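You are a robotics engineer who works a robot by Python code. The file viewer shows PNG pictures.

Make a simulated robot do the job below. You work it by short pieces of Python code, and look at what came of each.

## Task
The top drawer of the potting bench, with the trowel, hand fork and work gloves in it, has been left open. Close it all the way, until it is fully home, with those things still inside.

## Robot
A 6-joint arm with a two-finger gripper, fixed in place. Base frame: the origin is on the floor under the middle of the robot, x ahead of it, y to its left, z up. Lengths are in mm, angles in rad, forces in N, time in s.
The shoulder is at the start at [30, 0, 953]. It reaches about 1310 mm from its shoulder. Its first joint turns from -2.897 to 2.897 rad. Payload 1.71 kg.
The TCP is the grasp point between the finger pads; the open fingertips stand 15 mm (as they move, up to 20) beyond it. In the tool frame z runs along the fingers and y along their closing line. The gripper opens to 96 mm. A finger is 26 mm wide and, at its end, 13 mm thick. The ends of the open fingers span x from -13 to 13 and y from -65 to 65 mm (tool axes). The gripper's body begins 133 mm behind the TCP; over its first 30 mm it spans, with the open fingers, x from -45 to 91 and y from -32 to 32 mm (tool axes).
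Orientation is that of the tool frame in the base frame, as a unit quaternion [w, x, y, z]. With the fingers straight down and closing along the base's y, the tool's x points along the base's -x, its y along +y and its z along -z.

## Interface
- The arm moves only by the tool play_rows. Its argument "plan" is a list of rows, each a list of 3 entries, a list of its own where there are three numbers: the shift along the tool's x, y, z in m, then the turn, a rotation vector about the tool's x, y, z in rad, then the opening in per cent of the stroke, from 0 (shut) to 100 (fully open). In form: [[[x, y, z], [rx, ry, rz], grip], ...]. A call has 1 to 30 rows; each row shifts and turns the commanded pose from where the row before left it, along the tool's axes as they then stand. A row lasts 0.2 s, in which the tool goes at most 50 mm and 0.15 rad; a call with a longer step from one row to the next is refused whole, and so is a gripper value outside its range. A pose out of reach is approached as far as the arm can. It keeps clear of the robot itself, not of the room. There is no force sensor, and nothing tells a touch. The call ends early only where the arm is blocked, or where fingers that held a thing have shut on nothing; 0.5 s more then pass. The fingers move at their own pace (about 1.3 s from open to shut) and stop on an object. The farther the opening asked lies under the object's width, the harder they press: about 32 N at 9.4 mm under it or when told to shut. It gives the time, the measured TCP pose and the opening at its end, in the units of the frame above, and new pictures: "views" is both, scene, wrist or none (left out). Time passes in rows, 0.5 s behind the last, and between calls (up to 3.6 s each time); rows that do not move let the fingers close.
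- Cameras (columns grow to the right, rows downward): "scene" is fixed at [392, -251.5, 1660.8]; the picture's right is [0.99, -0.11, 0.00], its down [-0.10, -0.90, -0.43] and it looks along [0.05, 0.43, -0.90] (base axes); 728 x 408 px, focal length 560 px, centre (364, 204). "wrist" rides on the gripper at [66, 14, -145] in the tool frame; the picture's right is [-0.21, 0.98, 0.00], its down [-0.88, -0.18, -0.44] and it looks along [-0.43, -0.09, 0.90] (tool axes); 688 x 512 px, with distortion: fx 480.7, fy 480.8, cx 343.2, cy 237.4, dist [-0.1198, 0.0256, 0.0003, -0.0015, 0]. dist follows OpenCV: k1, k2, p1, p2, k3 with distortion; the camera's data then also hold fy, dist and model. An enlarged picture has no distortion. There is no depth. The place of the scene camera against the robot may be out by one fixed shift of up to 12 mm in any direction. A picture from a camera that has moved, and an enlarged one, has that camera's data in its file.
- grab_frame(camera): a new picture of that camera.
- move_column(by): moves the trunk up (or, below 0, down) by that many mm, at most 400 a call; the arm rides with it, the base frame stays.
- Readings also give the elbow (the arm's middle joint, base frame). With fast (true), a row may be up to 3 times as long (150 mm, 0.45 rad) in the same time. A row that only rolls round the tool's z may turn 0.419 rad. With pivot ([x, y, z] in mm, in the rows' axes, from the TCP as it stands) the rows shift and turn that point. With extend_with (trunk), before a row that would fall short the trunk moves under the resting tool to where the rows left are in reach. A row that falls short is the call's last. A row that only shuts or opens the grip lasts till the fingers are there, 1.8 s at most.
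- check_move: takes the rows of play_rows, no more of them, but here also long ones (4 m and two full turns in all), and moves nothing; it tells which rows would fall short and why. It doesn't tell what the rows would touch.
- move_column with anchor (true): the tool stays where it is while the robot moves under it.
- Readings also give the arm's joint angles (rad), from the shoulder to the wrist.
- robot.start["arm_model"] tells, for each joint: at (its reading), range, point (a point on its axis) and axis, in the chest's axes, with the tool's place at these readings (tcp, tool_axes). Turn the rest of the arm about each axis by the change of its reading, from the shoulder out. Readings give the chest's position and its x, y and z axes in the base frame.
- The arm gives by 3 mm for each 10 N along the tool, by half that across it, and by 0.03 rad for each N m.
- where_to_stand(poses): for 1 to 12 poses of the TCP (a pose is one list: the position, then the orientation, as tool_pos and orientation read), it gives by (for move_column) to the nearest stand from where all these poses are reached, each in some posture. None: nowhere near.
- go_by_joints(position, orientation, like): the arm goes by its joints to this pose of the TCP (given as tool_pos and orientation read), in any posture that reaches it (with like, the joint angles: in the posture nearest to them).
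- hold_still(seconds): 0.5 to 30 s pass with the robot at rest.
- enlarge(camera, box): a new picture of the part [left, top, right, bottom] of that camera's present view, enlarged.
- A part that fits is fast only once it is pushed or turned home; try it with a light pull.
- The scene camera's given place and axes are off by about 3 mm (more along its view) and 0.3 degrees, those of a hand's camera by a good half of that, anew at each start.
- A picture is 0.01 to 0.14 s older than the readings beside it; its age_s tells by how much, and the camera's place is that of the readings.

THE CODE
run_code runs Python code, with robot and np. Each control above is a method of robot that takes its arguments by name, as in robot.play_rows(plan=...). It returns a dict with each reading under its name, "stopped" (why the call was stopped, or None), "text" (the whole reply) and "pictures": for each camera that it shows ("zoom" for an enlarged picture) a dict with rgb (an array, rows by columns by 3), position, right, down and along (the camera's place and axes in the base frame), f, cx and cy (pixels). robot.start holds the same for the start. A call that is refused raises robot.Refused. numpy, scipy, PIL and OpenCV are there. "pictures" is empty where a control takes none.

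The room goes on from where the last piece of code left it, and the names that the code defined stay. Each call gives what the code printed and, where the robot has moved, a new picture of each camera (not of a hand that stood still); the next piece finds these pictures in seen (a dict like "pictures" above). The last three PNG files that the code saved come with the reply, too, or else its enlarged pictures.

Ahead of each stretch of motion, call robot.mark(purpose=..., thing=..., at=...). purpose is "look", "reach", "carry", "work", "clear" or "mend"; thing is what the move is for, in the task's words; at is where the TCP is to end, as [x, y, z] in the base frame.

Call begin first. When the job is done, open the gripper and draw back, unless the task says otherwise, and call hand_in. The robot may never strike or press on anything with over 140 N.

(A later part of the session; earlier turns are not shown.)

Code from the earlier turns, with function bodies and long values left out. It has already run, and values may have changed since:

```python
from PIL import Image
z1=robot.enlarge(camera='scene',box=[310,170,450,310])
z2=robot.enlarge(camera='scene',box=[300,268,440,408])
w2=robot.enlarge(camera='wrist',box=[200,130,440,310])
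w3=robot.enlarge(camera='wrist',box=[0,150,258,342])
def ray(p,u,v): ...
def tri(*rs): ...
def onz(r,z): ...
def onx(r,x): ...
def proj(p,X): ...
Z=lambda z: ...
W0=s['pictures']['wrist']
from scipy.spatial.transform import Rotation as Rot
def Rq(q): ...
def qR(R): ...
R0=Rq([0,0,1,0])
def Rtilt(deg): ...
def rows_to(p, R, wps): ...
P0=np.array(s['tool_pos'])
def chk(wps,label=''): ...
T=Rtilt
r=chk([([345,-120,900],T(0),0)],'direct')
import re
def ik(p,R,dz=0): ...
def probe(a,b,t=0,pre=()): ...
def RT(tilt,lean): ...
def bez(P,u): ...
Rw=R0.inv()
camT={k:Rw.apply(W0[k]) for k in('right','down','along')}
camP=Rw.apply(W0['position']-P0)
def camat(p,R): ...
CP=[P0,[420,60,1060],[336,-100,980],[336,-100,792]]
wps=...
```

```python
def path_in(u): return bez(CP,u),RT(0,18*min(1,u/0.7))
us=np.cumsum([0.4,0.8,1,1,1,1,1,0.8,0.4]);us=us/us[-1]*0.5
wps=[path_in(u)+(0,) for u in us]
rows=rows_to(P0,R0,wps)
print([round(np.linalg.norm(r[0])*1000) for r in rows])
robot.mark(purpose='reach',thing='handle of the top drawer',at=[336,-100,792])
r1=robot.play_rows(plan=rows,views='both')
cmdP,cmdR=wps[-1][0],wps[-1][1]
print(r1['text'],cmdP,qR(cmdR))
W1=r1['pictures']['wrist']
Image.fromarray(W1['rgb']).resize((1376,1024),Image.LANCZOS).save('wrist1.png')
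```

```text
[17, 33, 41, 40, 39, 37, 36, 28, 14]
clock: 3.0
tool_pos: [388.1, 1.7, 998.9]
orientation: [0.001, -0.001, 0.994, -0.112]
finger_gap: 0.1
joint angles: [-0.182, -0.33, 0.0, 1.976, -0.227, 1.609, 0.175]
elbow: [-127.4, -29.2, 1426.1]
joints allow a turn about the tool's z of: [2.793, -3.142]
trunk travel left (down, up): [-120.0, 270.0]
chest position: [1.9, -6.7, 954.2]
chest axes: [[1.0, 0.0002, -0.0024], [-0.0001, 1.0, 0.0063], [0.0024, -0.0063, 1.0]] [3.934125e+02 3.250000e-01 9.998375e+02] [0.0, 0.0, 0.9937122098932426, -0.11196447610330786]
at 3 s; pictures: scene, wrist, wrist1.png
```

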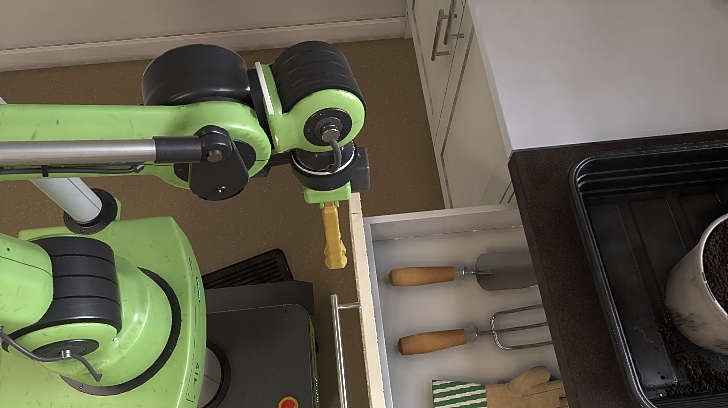

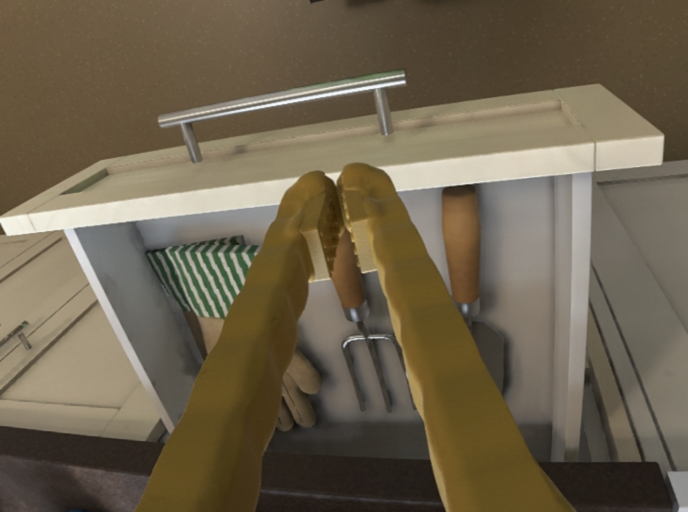

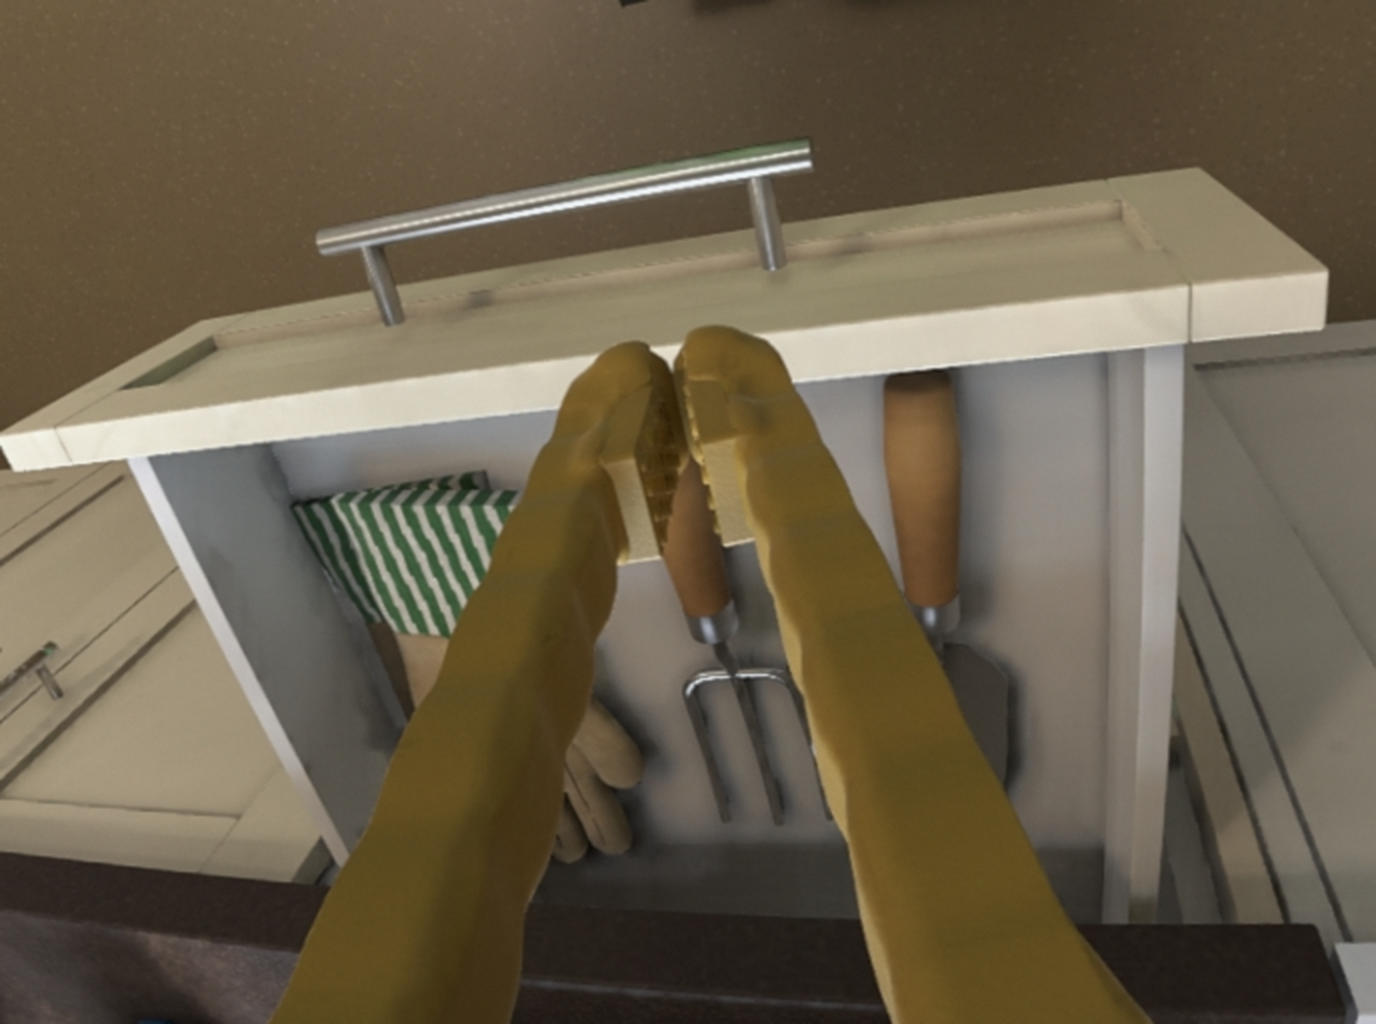

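```python
a1=robot.enlarge(camera='wrist',box=[300,40,460,160])
a2=robot.enlarge(camera='wrist',box=[60,360,240,494])
a3=robot.enlarge(camera='wrist',box=[448,320,688,499])
for z in (a1,a2,a3):
    p=Z(z); print({k:v for k,v in p.items() if k!='rgb'})
w=lambda u,v: ray(W1,(u-0.5)/2,(v-0.5)/2)
print('handle end',tri(w(811,156),ray(Z(z2),261,78)))
print('front top outer corner',tri(w(1327,270),ray(Z(z1),273,68)))
print('front top inner corner',tri(w(1326,328),ray(Z(z1),304,65)))
print('fork cross w-w',tri(w(735,677),ray(Z(w3),252,194)))
print('bench bottom corner w-w',tri(w(1316,926),ray(Z(w2),322,400)))
```

```text
{'position': array([ 323.4,   48.1, 1136.5]), 'right': array([ 0.2035,  0.9548, -0.2168]), 'down': array([ 0.8766, -0.079 ,  0.4748]), 'along': array([ 0.4362, -0.2866, -0.853 ]), 'f': 1951.5, 'cx': 188.8, 'cy': 824.8, 'age_s': 0.099}
{'position': array([ 323.4,   48.1, 1136.5]), 'right': array([ 0.2035,  0.9548, -0.2168]), 'down': array([ 0.8766, -0.079 ,  0.4748]), 'along': array([ 0.4362, -0.2866, -0.853 ]), 'f': 1610.3, 'cx': 1028.8, 'cy': -415.8, 'age_s': 0.099}
{'position': array([ 323.4,   48.1, 1136.5]), 'right': array([ 0.2035,  0.9548, -0.2168]), 'down': array([ 0.8766, -0.079 ,  0.4748]), 'along': array([ 0.4362, -0.2866, -0.853 ]), 'f': 1191.0, 'cx': -260.6, 'cy': -206.6, 'age_s': 0.099}
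handle end (array([375.5,   4.8, 804.7]), [1.2, 1.2])
front top outer corner (array([412.4, 143.6, 876. ]), [0.1, 0.1])
front top inner corner (array([429.4, 145.1, 873.5]), [0.4, 0.4])
fork cross w-w (array([625.2, -74.2, 772.1]), [0.6, 0.6])
bench bottom corner w-w (array([677.4, 169. , 873.1]), [0.8, 0.8])
at 3 s; pictures: 089_zoom.png, 090_zoom.png, 091_zoom.png
```

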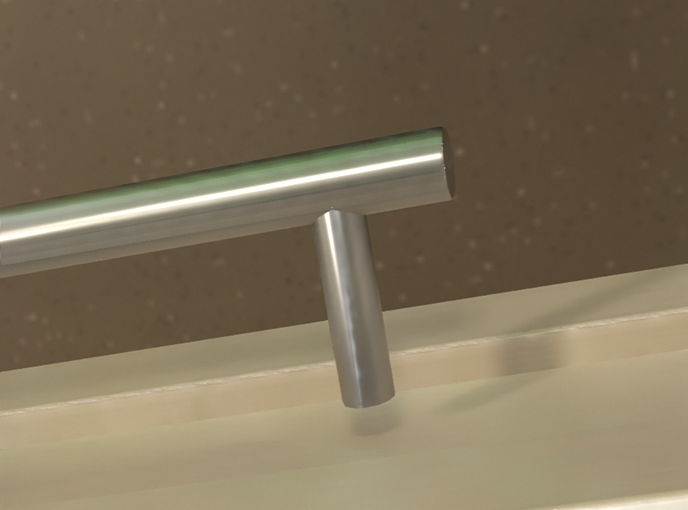

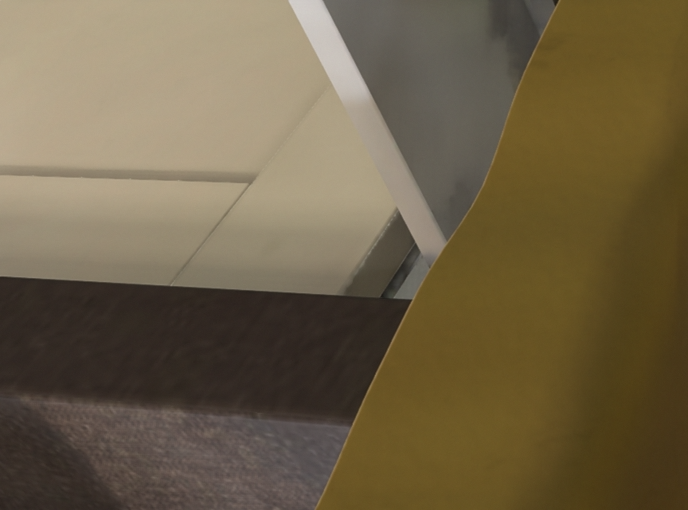

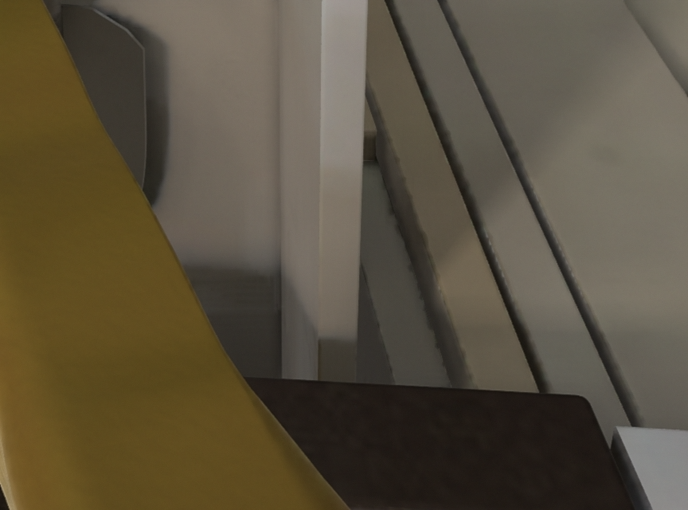

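```python
print('2nd drawer top outer corner',tri(ray(Z(a3),376,133),ray(Z(w2),320,316)))
print('2nd drawer top inner corner',tri(ray(Z(a3),376,161),ray(Z(w2),318,347)))
# vertical edges: intersect horizontal bearings
def vert(r1,r2):
    A=np.array([r1[1][:2],-r2[1][:2]]).T; t=np.linalg.solve(A,(r2[0]-r1[0])[:2]); return (r1[0][:2]+t[0]*r1[1][:2]).round(1)
print('stile seam',vert(ray(Z(a3),545,392),ray(Z(w2),365,403)),vert(ray(Z(a3),392,5),ray(Z(w2),386,5)))
print('door seam',vert(ray(Z(a3),634,425),ray(Z(w2),422,391)),vert(ray(Z(a3),445,5),ray(Z(w2),416,5)))
for z in (800,804):
    print('bar',onz(w(811,156),z),onz(w(319,243),z),onz(ray(Z(a1),442,128),z),onz(ray(Z(a1),452,200),z),'post foot',onz(ray(Z(a1),369,400),z),onz(w(394,321),z))
for z in (870,874):
    print('front top',onz(w(1327,270),z),onz(w(1326,328),z),onz(w(0,437),z),onz(w(14,470),z))
for x in (412,414): print('front bottom',onx(w(1198,168),x),onx(w(204,321),x))
```

```text
2nd drawer top outer corner (array([722.6, 148.3, 719. ]), [1.1, 1.1])
2nd drawer top inner corner (array([732.3, 146.2, 726.5]), [2.2, 2.2])
stile seam [715.9 171.7] [713.  171.4]
door seam [715.8 192.8] [715.1 193.8]
bar [377.4   4.6 800. ] [ 376.4 -195.4  800. ] [371.3   5.  800. ] [382.9   5.  800. ] post foot [414.4 -14.4 800. ] [ 413.4 -173.4  800. ]
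bar [376.7   5.2 804. ] [ 375.8 -192.5  804. ] [370.7   5.5 804. ] [382.2   5.5 804. ] post foot [413.4 -13.6 804. ] [ 412.3 -170.8  804. ]
front top [414.5 145.9 870. ] [431.  146.7 870. ] [ 415.4 -330.4  870. ] [ 430.8 -332.5  870. ]
front top [413.2 144.4 874. ] [429.3 145.2 874. ] [ 414.  -324.7  874. ] [ 429.2 -326.8  874. ]
front bottom [412.  143.1 743.4] [ 412.  -319.2  744.9]
front bottom [414.  145.2 734.6] [ 414.  -327.5  736. ]
at 3 s; pictures: none, as the robot has not moved
```

```python
YB,ZB=-95,802
def push_pose(B):
    f=np.clip((B-400)/(620-400),0,1); t=30*(f*f*(3-2*f)*0.5+0.5*f)
    Rt=RT(t,0); off=Rt.apply([-17,0,-8])
    return np.array([B,YB,ZB])-off,RT(t,18)
wps=[path_in(u)+(0,) for u in (0.53,0.59,0.665,0.74,0.81,0.875,0.93)]
wps+=[(np.array([338,-96,808.]),RT(0,18),0),(np.array([344,-95,796.]),RT(0,18),0)]
wps+=[push_pose(B)+(0,) for B in (371,379,387,397,410,424,434)]
rows=rows_to(cmdP,cmdR,wps)
print([round(np.linalg.norm(r[0])*1000) for r in rows]); print([np.round(x[0]).tolist() for x in wps])
rest=[push_pose(B)+(0,) for B in (470,510,550,590,630,690)]
c=robot.check_move(plan=rows_to(cmdP,cmdR,wps+rest))['text']; print(c)
if c.startswith('every'):
    robot.mark(purpose='reach',thing='handle of the top drawer',at=wps[8][0].tolist())
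    r2a=robot.play_rows(plan=rows[:9]); print(r2a['text'])
    cmdP,cmdR=wps[8][0],wps[8][1]
    if r2a['stopped'] is None and np.linalg.norm(np.array(r2a['tool_pos'])-cmdP)<9:
        robot.mark(purpose='work',thing='top drawer',at=push_pose(680)[0].tolist())
        r2=robot.play_rows(plan=rows[9:],views='both')
        cmdP,cmdR=wps[-1][0],wps[-1][1]
        print(r2['text'],cmdP,qR(cmdR))
```

```text
[15, 30, 36, 36, 34, 32, 28, 22, 13, 10, 8, 8, 10, 13, 14, 10]
[[387.0, -10.0, 991.0], [375.0, -30.0, 973.0], [363.0, -52.0, 947.0], [352.0, -70.0, 918.0], [345.0, -84.0, 888.0], [340.0, -93.0, 858.0], [337.0, -98.0, 830.0], [338.0, -96.0, 808.0], [344.0, -95.0, 796.0], [354.0, -95.0, 794.0], [362.0, -95.0, 794.0], [370.0, -95.0, 794.0], [380.0, -95.0, 794.0], [393.0, -95.0, 794.0], [407.0, -95.0, 793.0], [417.0, -95.0, 793.0]]
every row is in reach
clock: 5.9
tool_pos: [345.1, -93.8, 793.1]
orientation: [-0.003, -0.002, 0.988, -0.154]
finger_gap: 0.1
joint angles: [0.035, 0.026, 0.0, 2.7, -0.316, 1.559, -0.035]
elbow: [42.4, 0.2, 1449.3]
joints allow a turn about the tool's z of: [2.967, -2.967]
trunk travel left (down, up): [-120.0, 270.0]
chest position: [6.5, -6.7, 954.1]
chest axes: [[1.0, 0.0, -0.0072], [0.0001, 1.0, 0.0074], [0.0072, -0.0074, 0.9999]]
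clock: 7.8
tool_pos: [418.4, -92.1, 791.7]
orientation: [0.026, 0.004, 0.987, -0.157]
finger_gap: 0.1
joint angles: [0.021, 0.14, 0.0, 2.691, -0.321, 1.506, -0.002]
elbow: [101.5, -4.0, 1445.3]
joints allow a turn about the tool's z of: [2.967, -2.967]
trunk travel left (down, up): [-120.0, 270.0]
chest position: [5.5, -7.1, 953.2]
chest axes: [[1.0, 0.0, -0.0054], [0.0, 1.0, 0.007], [0.0054, -0.007, 1.0]] [417.48592297 -95.         793.03979577] [0.028286427730117362, 0.004480130024815082, 0.987283209699145, -0.1563702986100109]
at 8 s; pictures: scene, wrist
```

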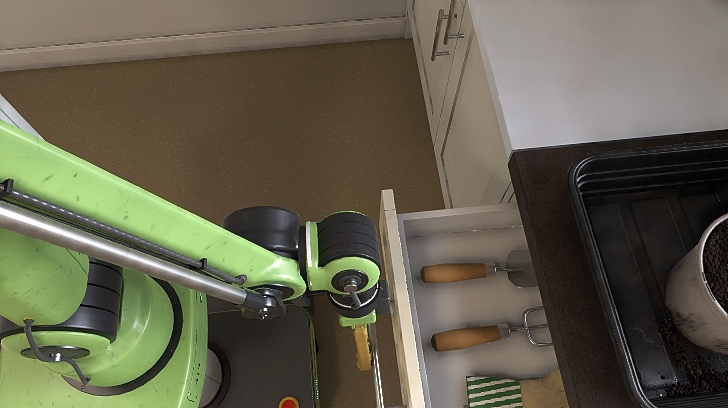

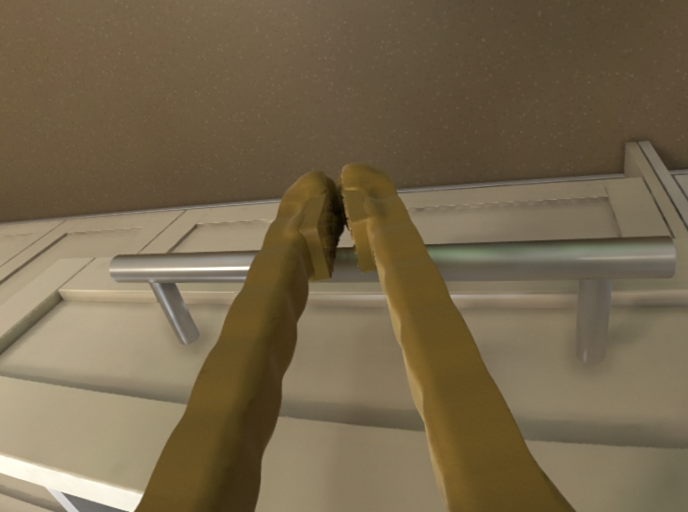

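```python
W2=r2['pictures']['wrist'];S2=r2['pictures']['scene']
def bar_from(W,uvL,uvR,L=200.):
    a=ray(W,*uvL);b=ray(W,*uvR)
    zs=np.arange(780,820,0.1); e=[abs(np.linalg.norm(onz(a,z)-onz(b,z))-L) for z in zs]; z=zs[int(np.argmin(e))]
    return onz(a,z),onz(b,z)
print(bar_from(W2,(673,257),(112,269)))
print(tri(ray(W2,673,257),w(811,156)),tri(ray(W2,112,269),w(319,243)))
print('stile foot',tri(ray(W2,637,141),ray(W0,336,111)))
b1=robot.enlarge(camera='scene',box=[310,170,450,310])
Image.fromarray(W2['rgb']).resize((1376,1024),Image.LANCZOS).save('wrist2.png')
Image.fromarray(Z(b1)['rgb']).save('sc2.png')
```

```text
(array([427.9,   4.6, 800.1]), array([ 428.1, -195.4,  800.1]))
(array([379.8,  -1. , 852.1]), [16.1, 16.1]) (array([ 379.2, -137.1,  858.7]), [18.3, 18.3])
stile foot (array([716.8, 171.5,   1.6]), [1.9, 1.9])
at 8 s; pictures: wrist2.png, sc2.png
```

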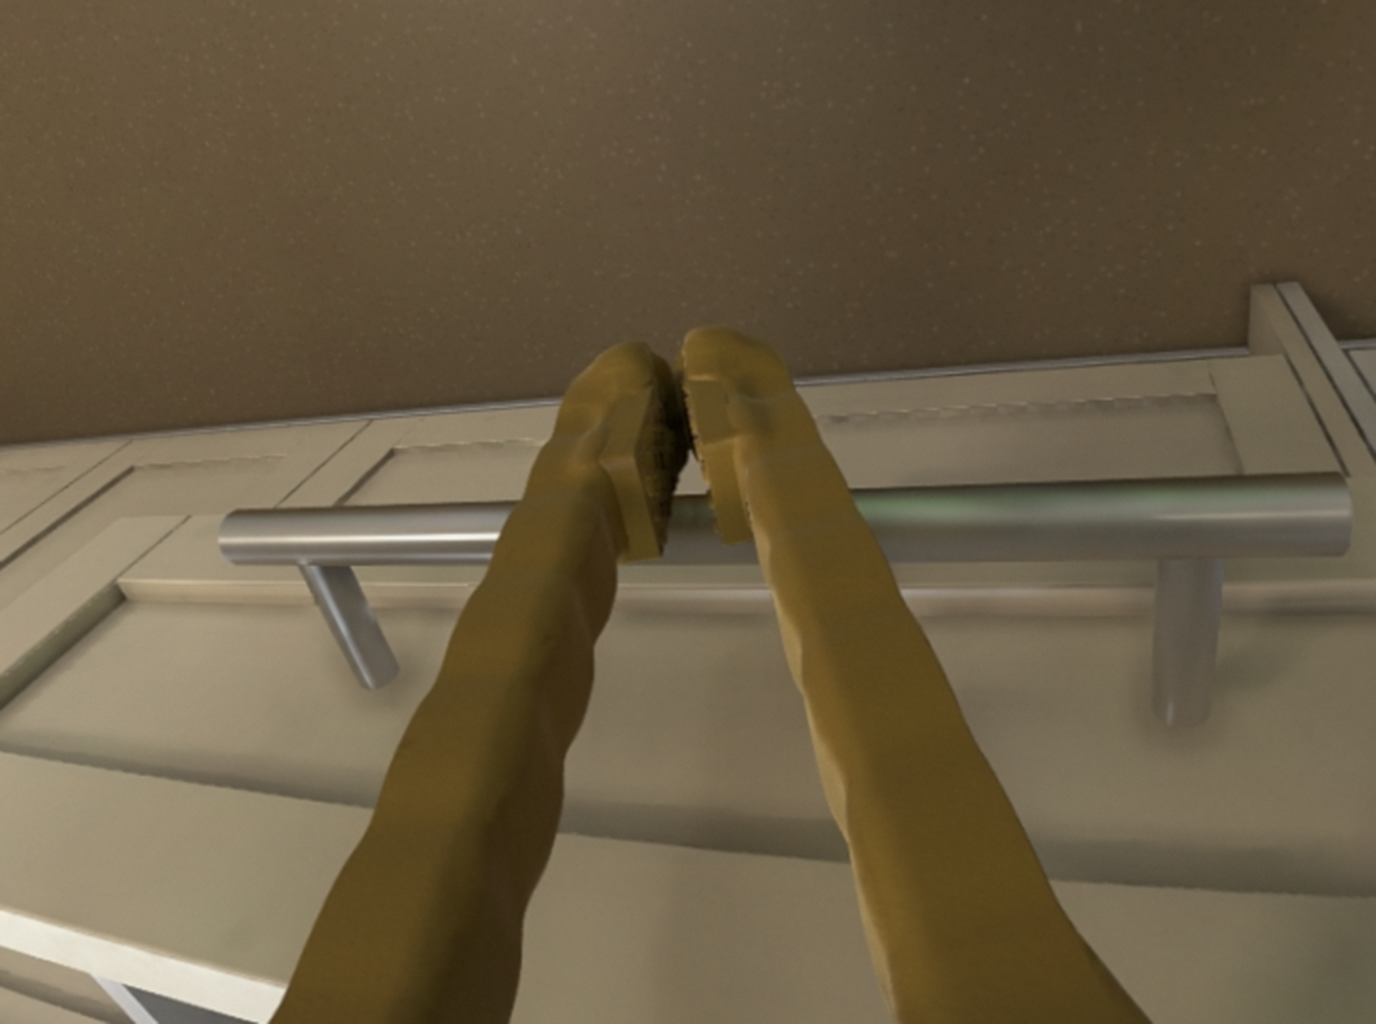

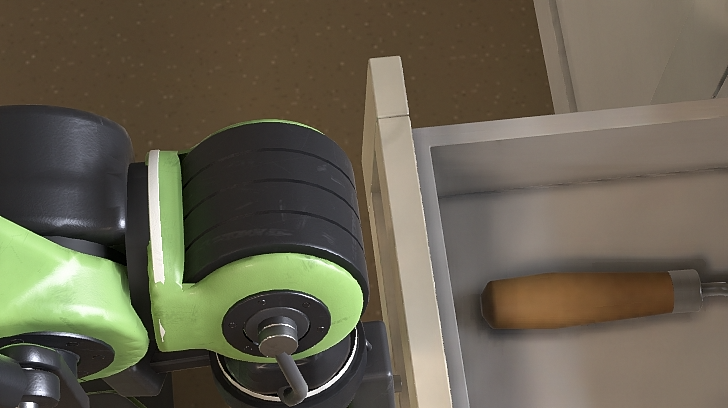

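```python
print('front corner now',onz(ray(Z(b1),369,58),874),'was',onz(ray(Z(z1),273,68),874))
steps=np.array([7,13,18,20,20,20,20,20,20,20,19,15,10,6.])
Bs=434+np.cumsum(steps); print(Bs)
wps=[push_pose(B)+(0,) for B in Bs]
rows=rows_to(cmdP,cmdR,wps)
c=robot.check_move(plan=rows)['text']; print(c)
if c.startswith('every'):
    robot.mark(purpose='work',thing='top drawer',at=push_pose(686)[0].tolist())
    r3=robot.play_rows(plan=rows,views='both')
    cmdP,cmdR=wps[-1][0],wps[-1][1]
    print(r3['stopped'],r3['text'],cmdP,qR(cmdR))
    W3=r3['pictures']['wrist']
    Image.fromarray(W3['rgb']).resize((1376,1024),Image.LANCZOS).save('wrist3.png')
```

```text
front corner now [464.6 144.7 874. ] was [412.4 144.5 874. ]
[441. 454. 472. 492. 512. 532. 552. 572. 592. 612. 631. 646. 656. 662.]
every row is in reach
None clock: 11.0
tool_pos: [653.9, -93.2, 783.2]
orientation: [0.254, 0.04, 0.955, -0.15]
finger_gap: 0.1
joint angles: [0.016, 0.407, 0.0, 2.698, -0.36, 1.063, 0.162]
elbow: [228.2, -3.6, 1411.6]
joints allow a turn about the tool's z of: [2.793, -3.142]
trunk travel left (down, up): [-120.0, 270.0]
chest position: [8.3, -7.6, 953.4]
chest axes: [[1.0, 0.0001, -0.0095], [0.0, 1.0, 0.008], [0.0095, -0.008, 0.9999]] [651.27756814 -95.         786.57179677] [0.25563255317172684, 0.04048821886283622, 0.9540336765054371, -0.15110408990407337]
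at 11 s; pictures: scene, wrist, wrist3.png
```

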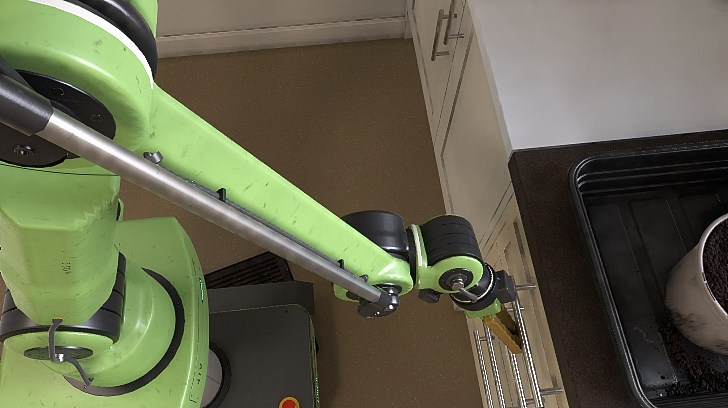

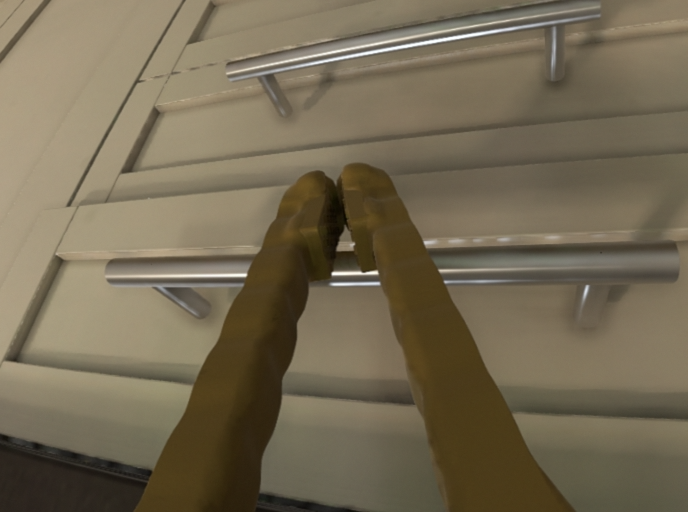

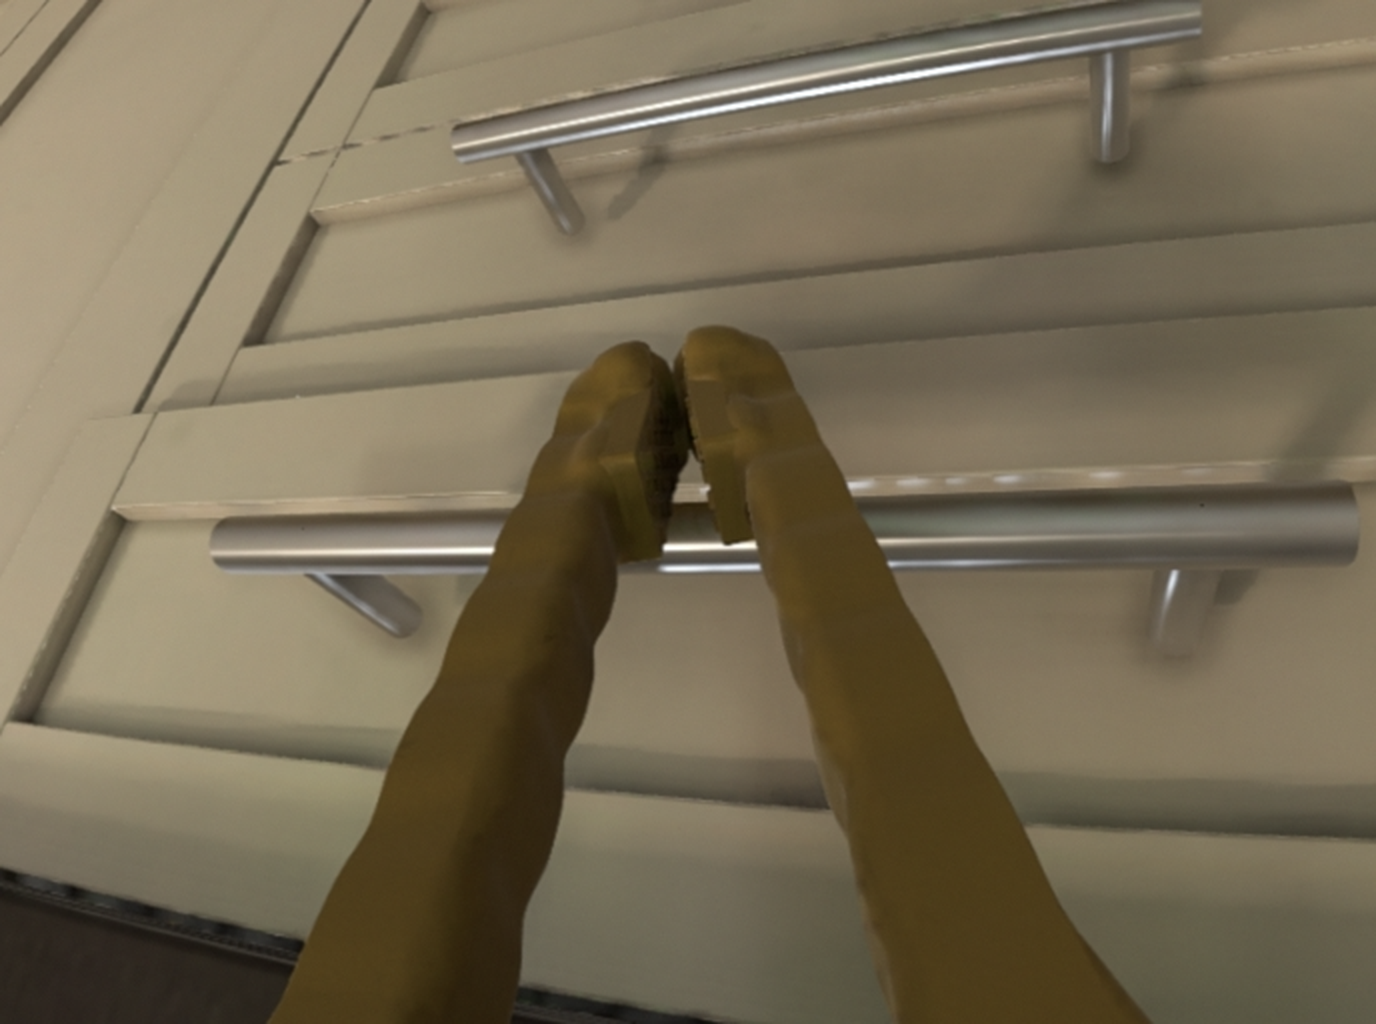

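```python
def onz_(r,z): o,d=r; return o+d*(z-o[2])/d[2]
def ony(r,y): o,d=r; return (o+d*(y-o[1])/d[1]).round(1)
def bar_from(W,uvL,uvR,L=200.):
    a=ray(W,*uvL);b=ray(W,*uvR)
    zs=np.arange(600,830,0.05); e=[abs(np.linalg.norm(onz_(a,z)-onz_(b,z))-L) for z in zs]; z=zs[int(np.argmin(e))]
    return onz(a,z),onz(b,z)
h=lambda u,v:((u-.5)/2,(v-.5)/2)
print('top bar',bar_from(W3,h(1355,523),h(214,546)))
print('2nd bar',bar_from(W3,h(1200,17),h(454,145)))
print('panel corner top',ony(ray(W3,*h(111,510)),-296),'2nd',ony(ray(W3,*h(308,211)),-296),ony(ray(W3,*h(240,347)),-296))
print('front corner top',ony(ray(W3,*h(85,420)),-330),'2nd',ony(ray(W3,*h(277,163)),-330))
c1=robot.enlarge(camera='scene',box=[440,270,600,408])
c2=robot.enlarge(camera='scene',box=[460,190,580,300])
c3=robot.enlarge(camera='wrist',box=[0,60,260,300])
```

```text
top bar (array([654.9,   4.1, 798.1]), array([ 656.7, -195.8,  798.1]))
2nd bar (array([675.3,   4.1, 655.3]), array([ 675. , -195.9,  655.3]))
panel corner top [ 696.  -296.   764.9] 2nd [ 711.5 -296.   624.4] [ 711.8 -296.   690.6]
front corner top [ 694.2 -330.   730.8] 2nd [ 711.2 -330.   588.8]
at 11 s; pictures: 100_zoom.png, 101_zoom.png, 102_zoom.png
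```

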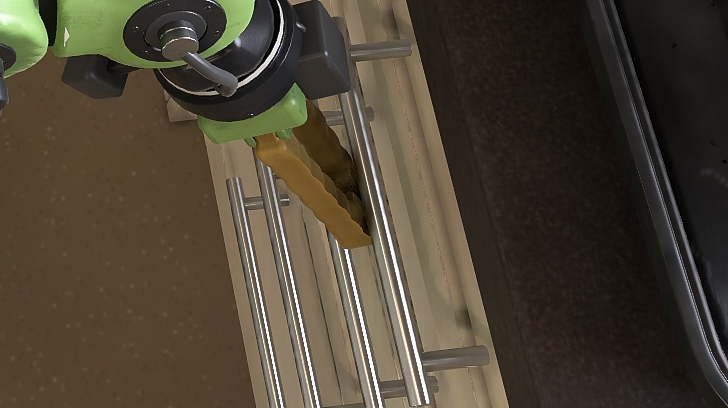

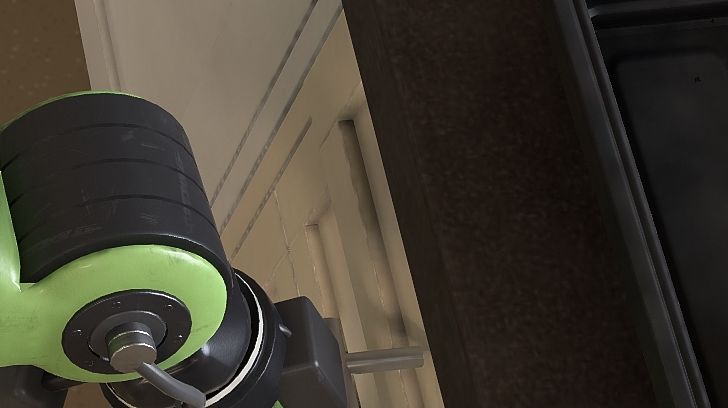

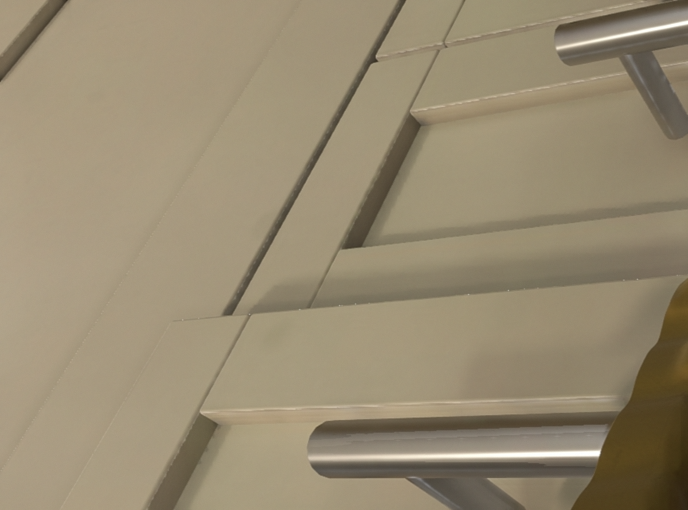

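```python
Bs=662+np.cumsum([3,5,5,4,3,2.])
wps=[push_pose(B)+(0,) for B in Bs]
robot.mark(purpose='work',thing='top drawer',at=wps[-1][0].tolist())
r4=robot.play_rows(plan=rows_to(cmdP,cmdR,wps),views='both')
cmdP,cmdR=wps[-1][0],wps[-1][1]
print(r4['stopped'],r4['text'],cmdP,qR(cmdR))
W4=r4['pictures']['wrist']
Image.fromarray(W4['rgb']).resize((1376,1024),Image.LANCZOS).save('wrist4.png')
d3=robot.enlarge(camera='wrist',box=[0,60,260,300])
Image.fromarray(Z(d3)['rgb']).save('wz4.png')
```

```text
None clock: 12.4
tool_pos: [668.4, -91.4, 784.7]
orientation: [0.255, 0.041, 0.954, -0.152]
finger_gap: 0.1
joint angles: [0.016, 0.426, 0.0, 2.676, -0.36, 1.066, 0.162]
elbow: [236.5, -1.2, 1408.1]
joints allow a turn about the tool's z of: [2.793, -3.142]
trunk travel left (down, up): [-120.0, 270.0]
chest position: [5.5, -7.1, 954.1]
chest axes: [[1.0, 0.0001, -0.0063], [0.0, 1.0, 0.0073], [0.0063, -0.0073, 1.0]] [673.27756814 -95.         786.57179677] [0.25563255317172684, 0.04048821886283622, 0.9540336765054371, -0.15110408990407337]
at 12 s; pictures: scene, wrist, wrist4.png, wz4.png
```

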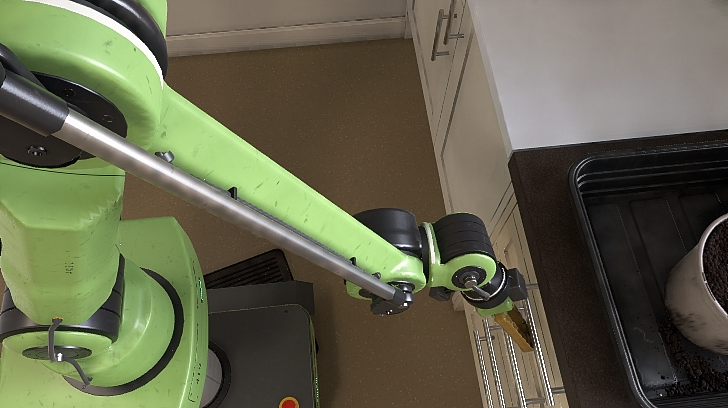

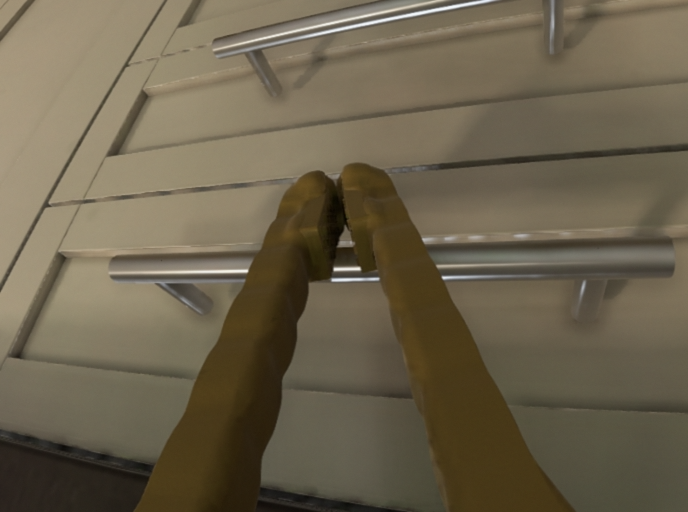

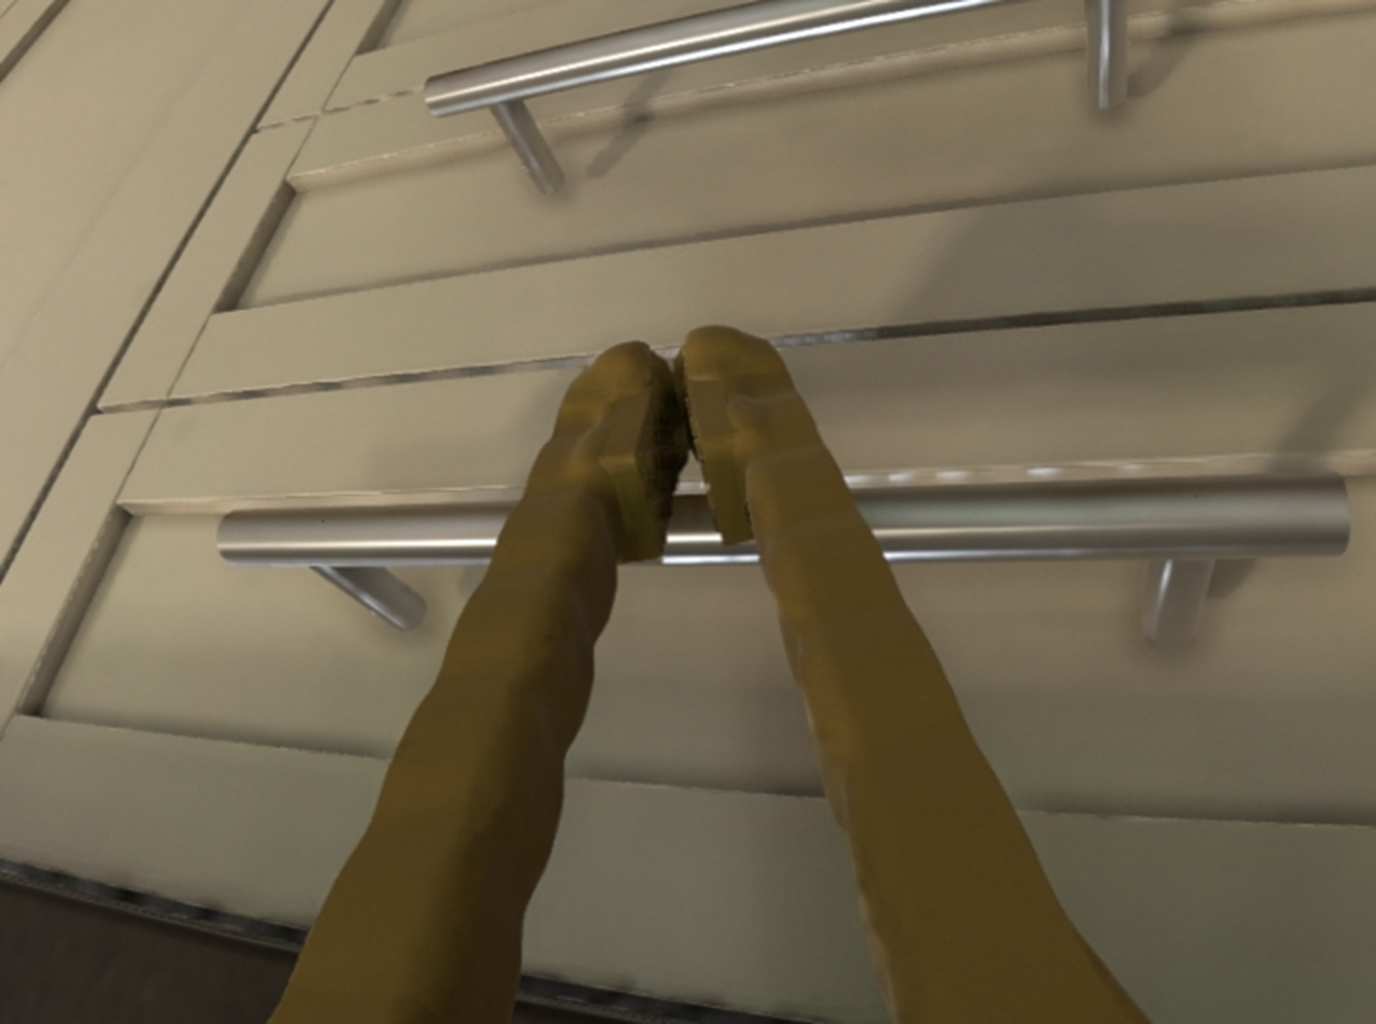

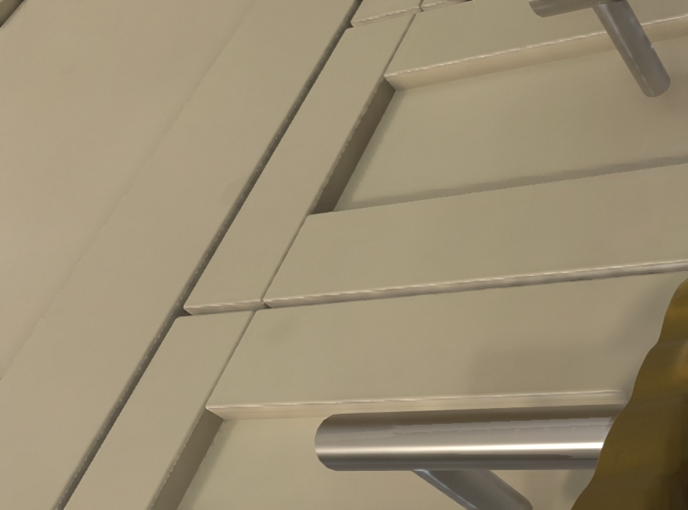

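```python
e1=robot.enlarge(camera='wrist',box=[10,160,130,250])
p=Z(d3)
for name,pts in (('top stile joint',[(207,406),(255,311)]),('2nd stile joint',[(264,298),(306,216),(385,74),(416,14)]),('top edge',[(64,509),(177,318)]),('2nd edge',[(185,305),(346,29)])):
    y=-296 if 'stile' in name else -330
    print(name,[ony(ray(p,*uv),y).tolist() for uv in pts])
print(e1['text'])
e2=robot.enlarge(camera='scene',box=[470,190,560,260])
```

```text
top stile joint [[711.2, -296.0, 763.2], [710.3, -296.0, 729.6]]
2nd stile joint [[710.9, -296.0, 724.2], [710.3, -296.0, 691.2], [711.1, -296.0, 622.5], [710.7, -296.0, 589.7]]
top edge [[709.6, -330.0, 797.2], [709.8, -330.0, 730.1]]
2nd edge [[709.9, -330.0, 724.8], [709.7, -330.0, 590.7]]
5.08 times; it has an f, cx and cy of its own
at 12 s; pictures: 106_zoom.png, 107_zoom.png
```

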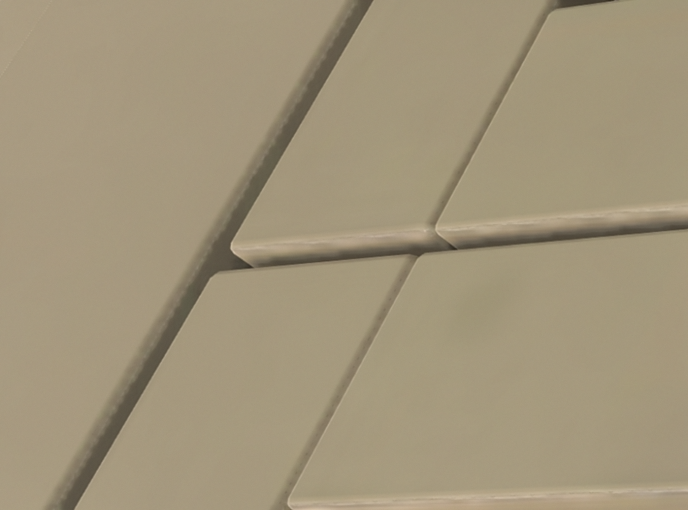

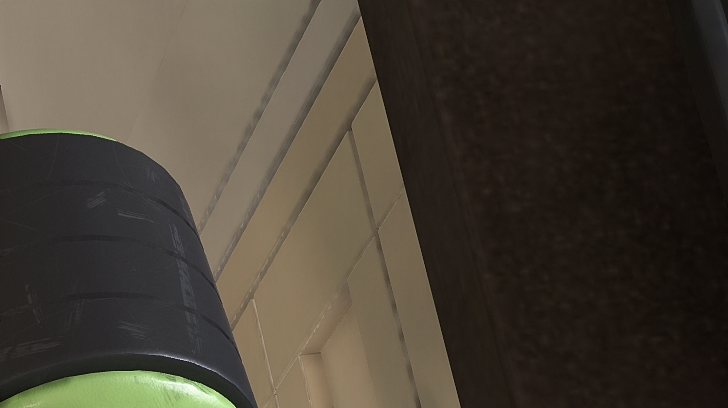

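```python
offs=[(-8,0,0),(-24,0,0),(-48,6,100),(-74,16,100),(-98,29,100),(-116,41,100),(-125,48,100)]
wps=[(cmdP+np.array([dx,0,dz]),cmdR,g) for dx,dz,g in offs]
rows=rows_to(cmdP,cmdR,wps)
c=robot.check_move(plan=rows)['text']; print(c)
if c.startswith('every'):
    robot.mark(purpose='clear',thing='top drawer',at=wps[-1][0].tolist())
    r5=robot.play_rows(plan=rows,views='both')
    cmdP,cmdR=wps[-1][0],wps[-1][1]
    print(r5['stopped'],r5['text'])
    W5=r5['pictures']['wrist']
    u,v=proj(W5,[711,-315,728]); print(u,v)
    f1=robot.enlarge(camera='wrist',box=[int(u-60),int(v-45),int(u+60),int(v+45)])
    f2=robot.enlarge(camera='scene',box=[420,190,620,408])
```

```text
every row is in reach
None clock: 15.1
tool_pos: [547.8, -92.5, 835.4]
orientation: [0.254, 0.041, 0.955, -0.15]
finger_gap: 95.9
joint angles: [0.017, 0.131, 0.0, 2.63, -0.354, 1.066, 0.161]
elbow: [94.8, 0.6, 1448.7]
joints allow a turn about the tool's z of: [2.793, -3.142]
trunk travel left (down, up): [-120.0, 270.0]
chest position: [6.4, -7.7, 953.8]
chest axes: [[1.0, 0.0001, -0.0073], [0.0, 1.0, 0.0074], [0.0073, -0.0074, 0.9999]]
189.84983055532282 234.7370346943517
at 15 s; pictures: scene, wrist, 110_zoom.png, 111_zoom.png
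```

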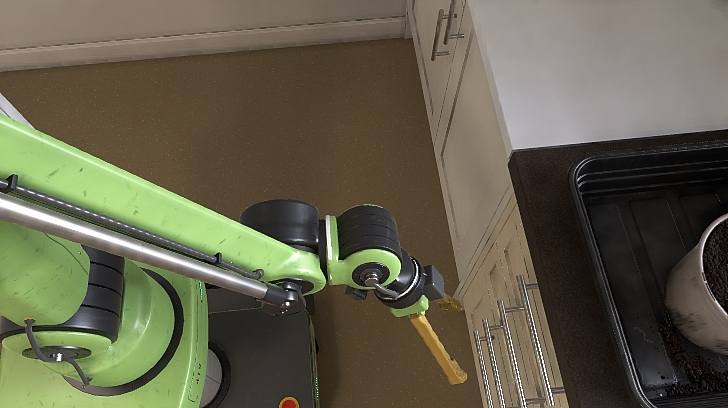

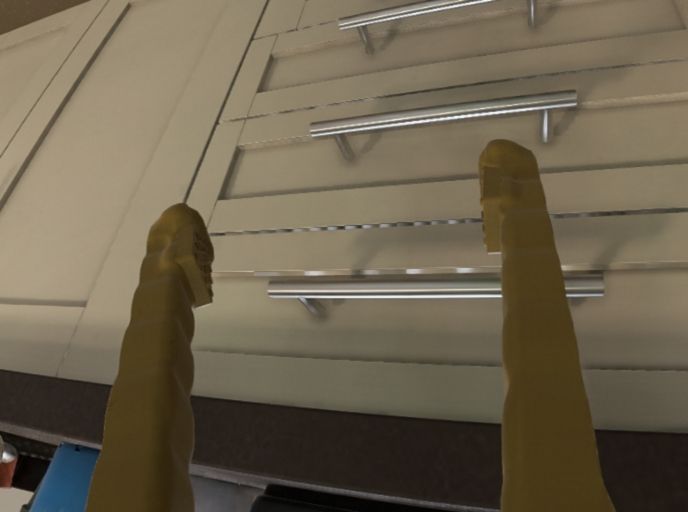

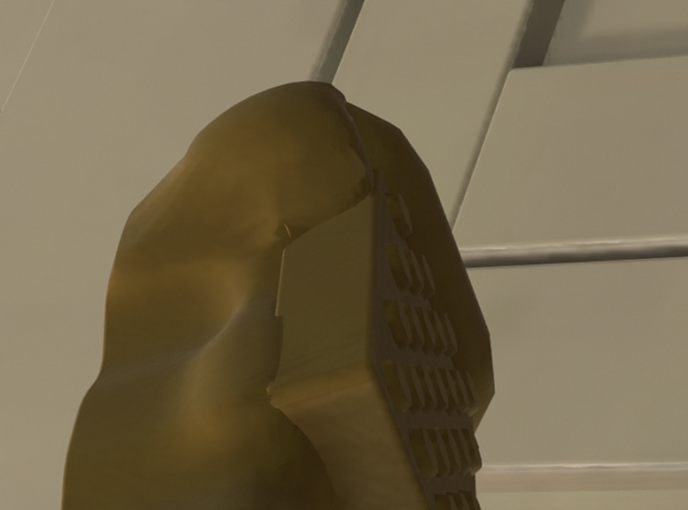

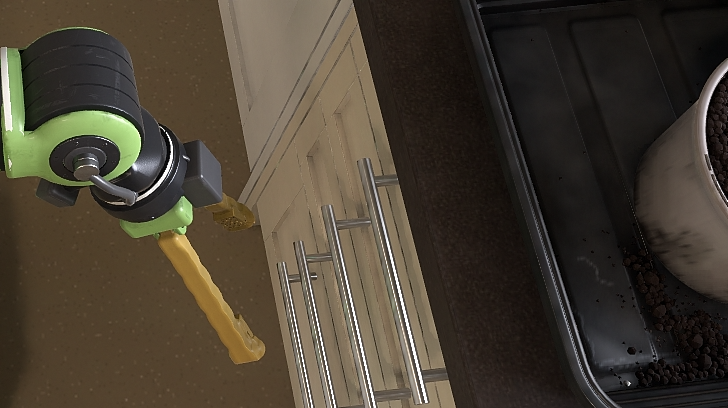

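```python
g2=robot.enlarge(camera='scene',box=[470,190,560,260])
A=Z(e2)['rgb'][40:400,260:460];B=Z(g2)['rgb'][40:400,260:460]
Image.fromarray(np.hstack([A,B])).resize((1000,900),Image.LANCZOS).save('cmp.png')
print('top',bar_from(W5,(603,285),(269,289)),'2nd',bar_from(W5,(576,98),(311,130)))
```

```text
top (array([672.6,   4.1, 798.5]), array([ 675. , -196. ,  798.5])) 2nd (array([675.9,   3.7, 655. ]), array([ 675.9, -196.3,  655. ]))
at 15 s; pictures: cmp.png
```

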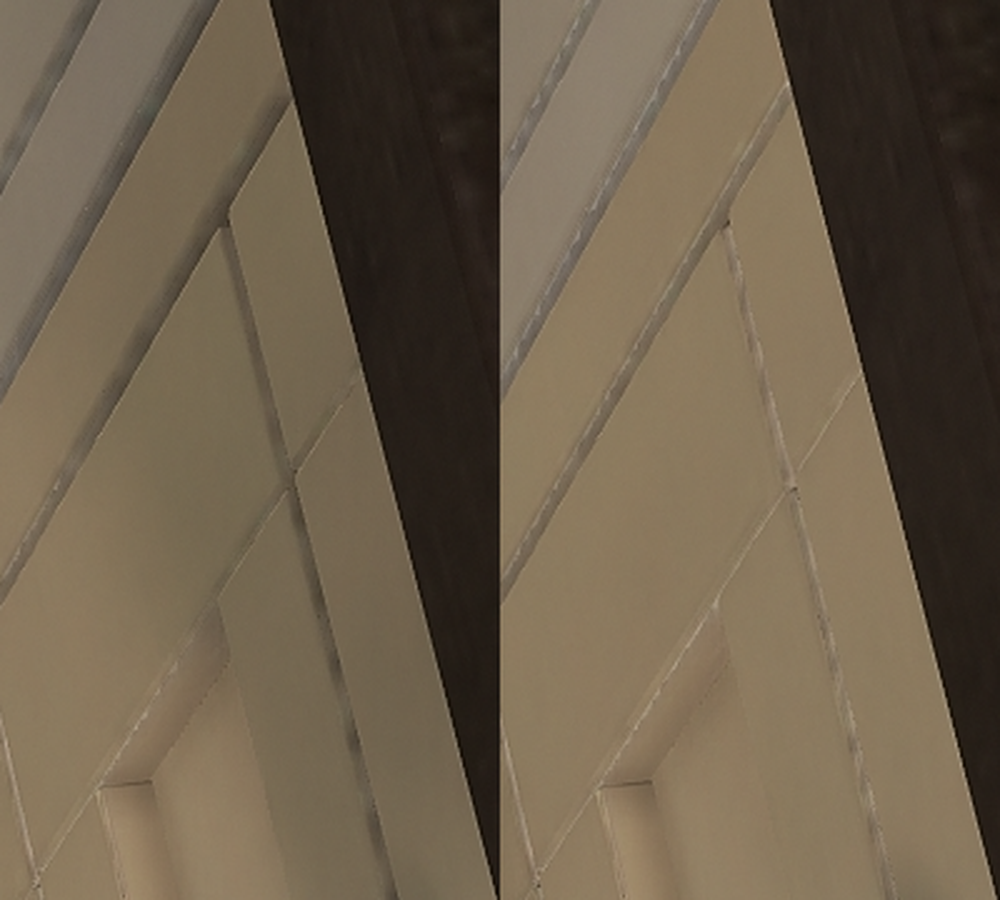

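Request:
hand_in()

```text
Handed in.
```

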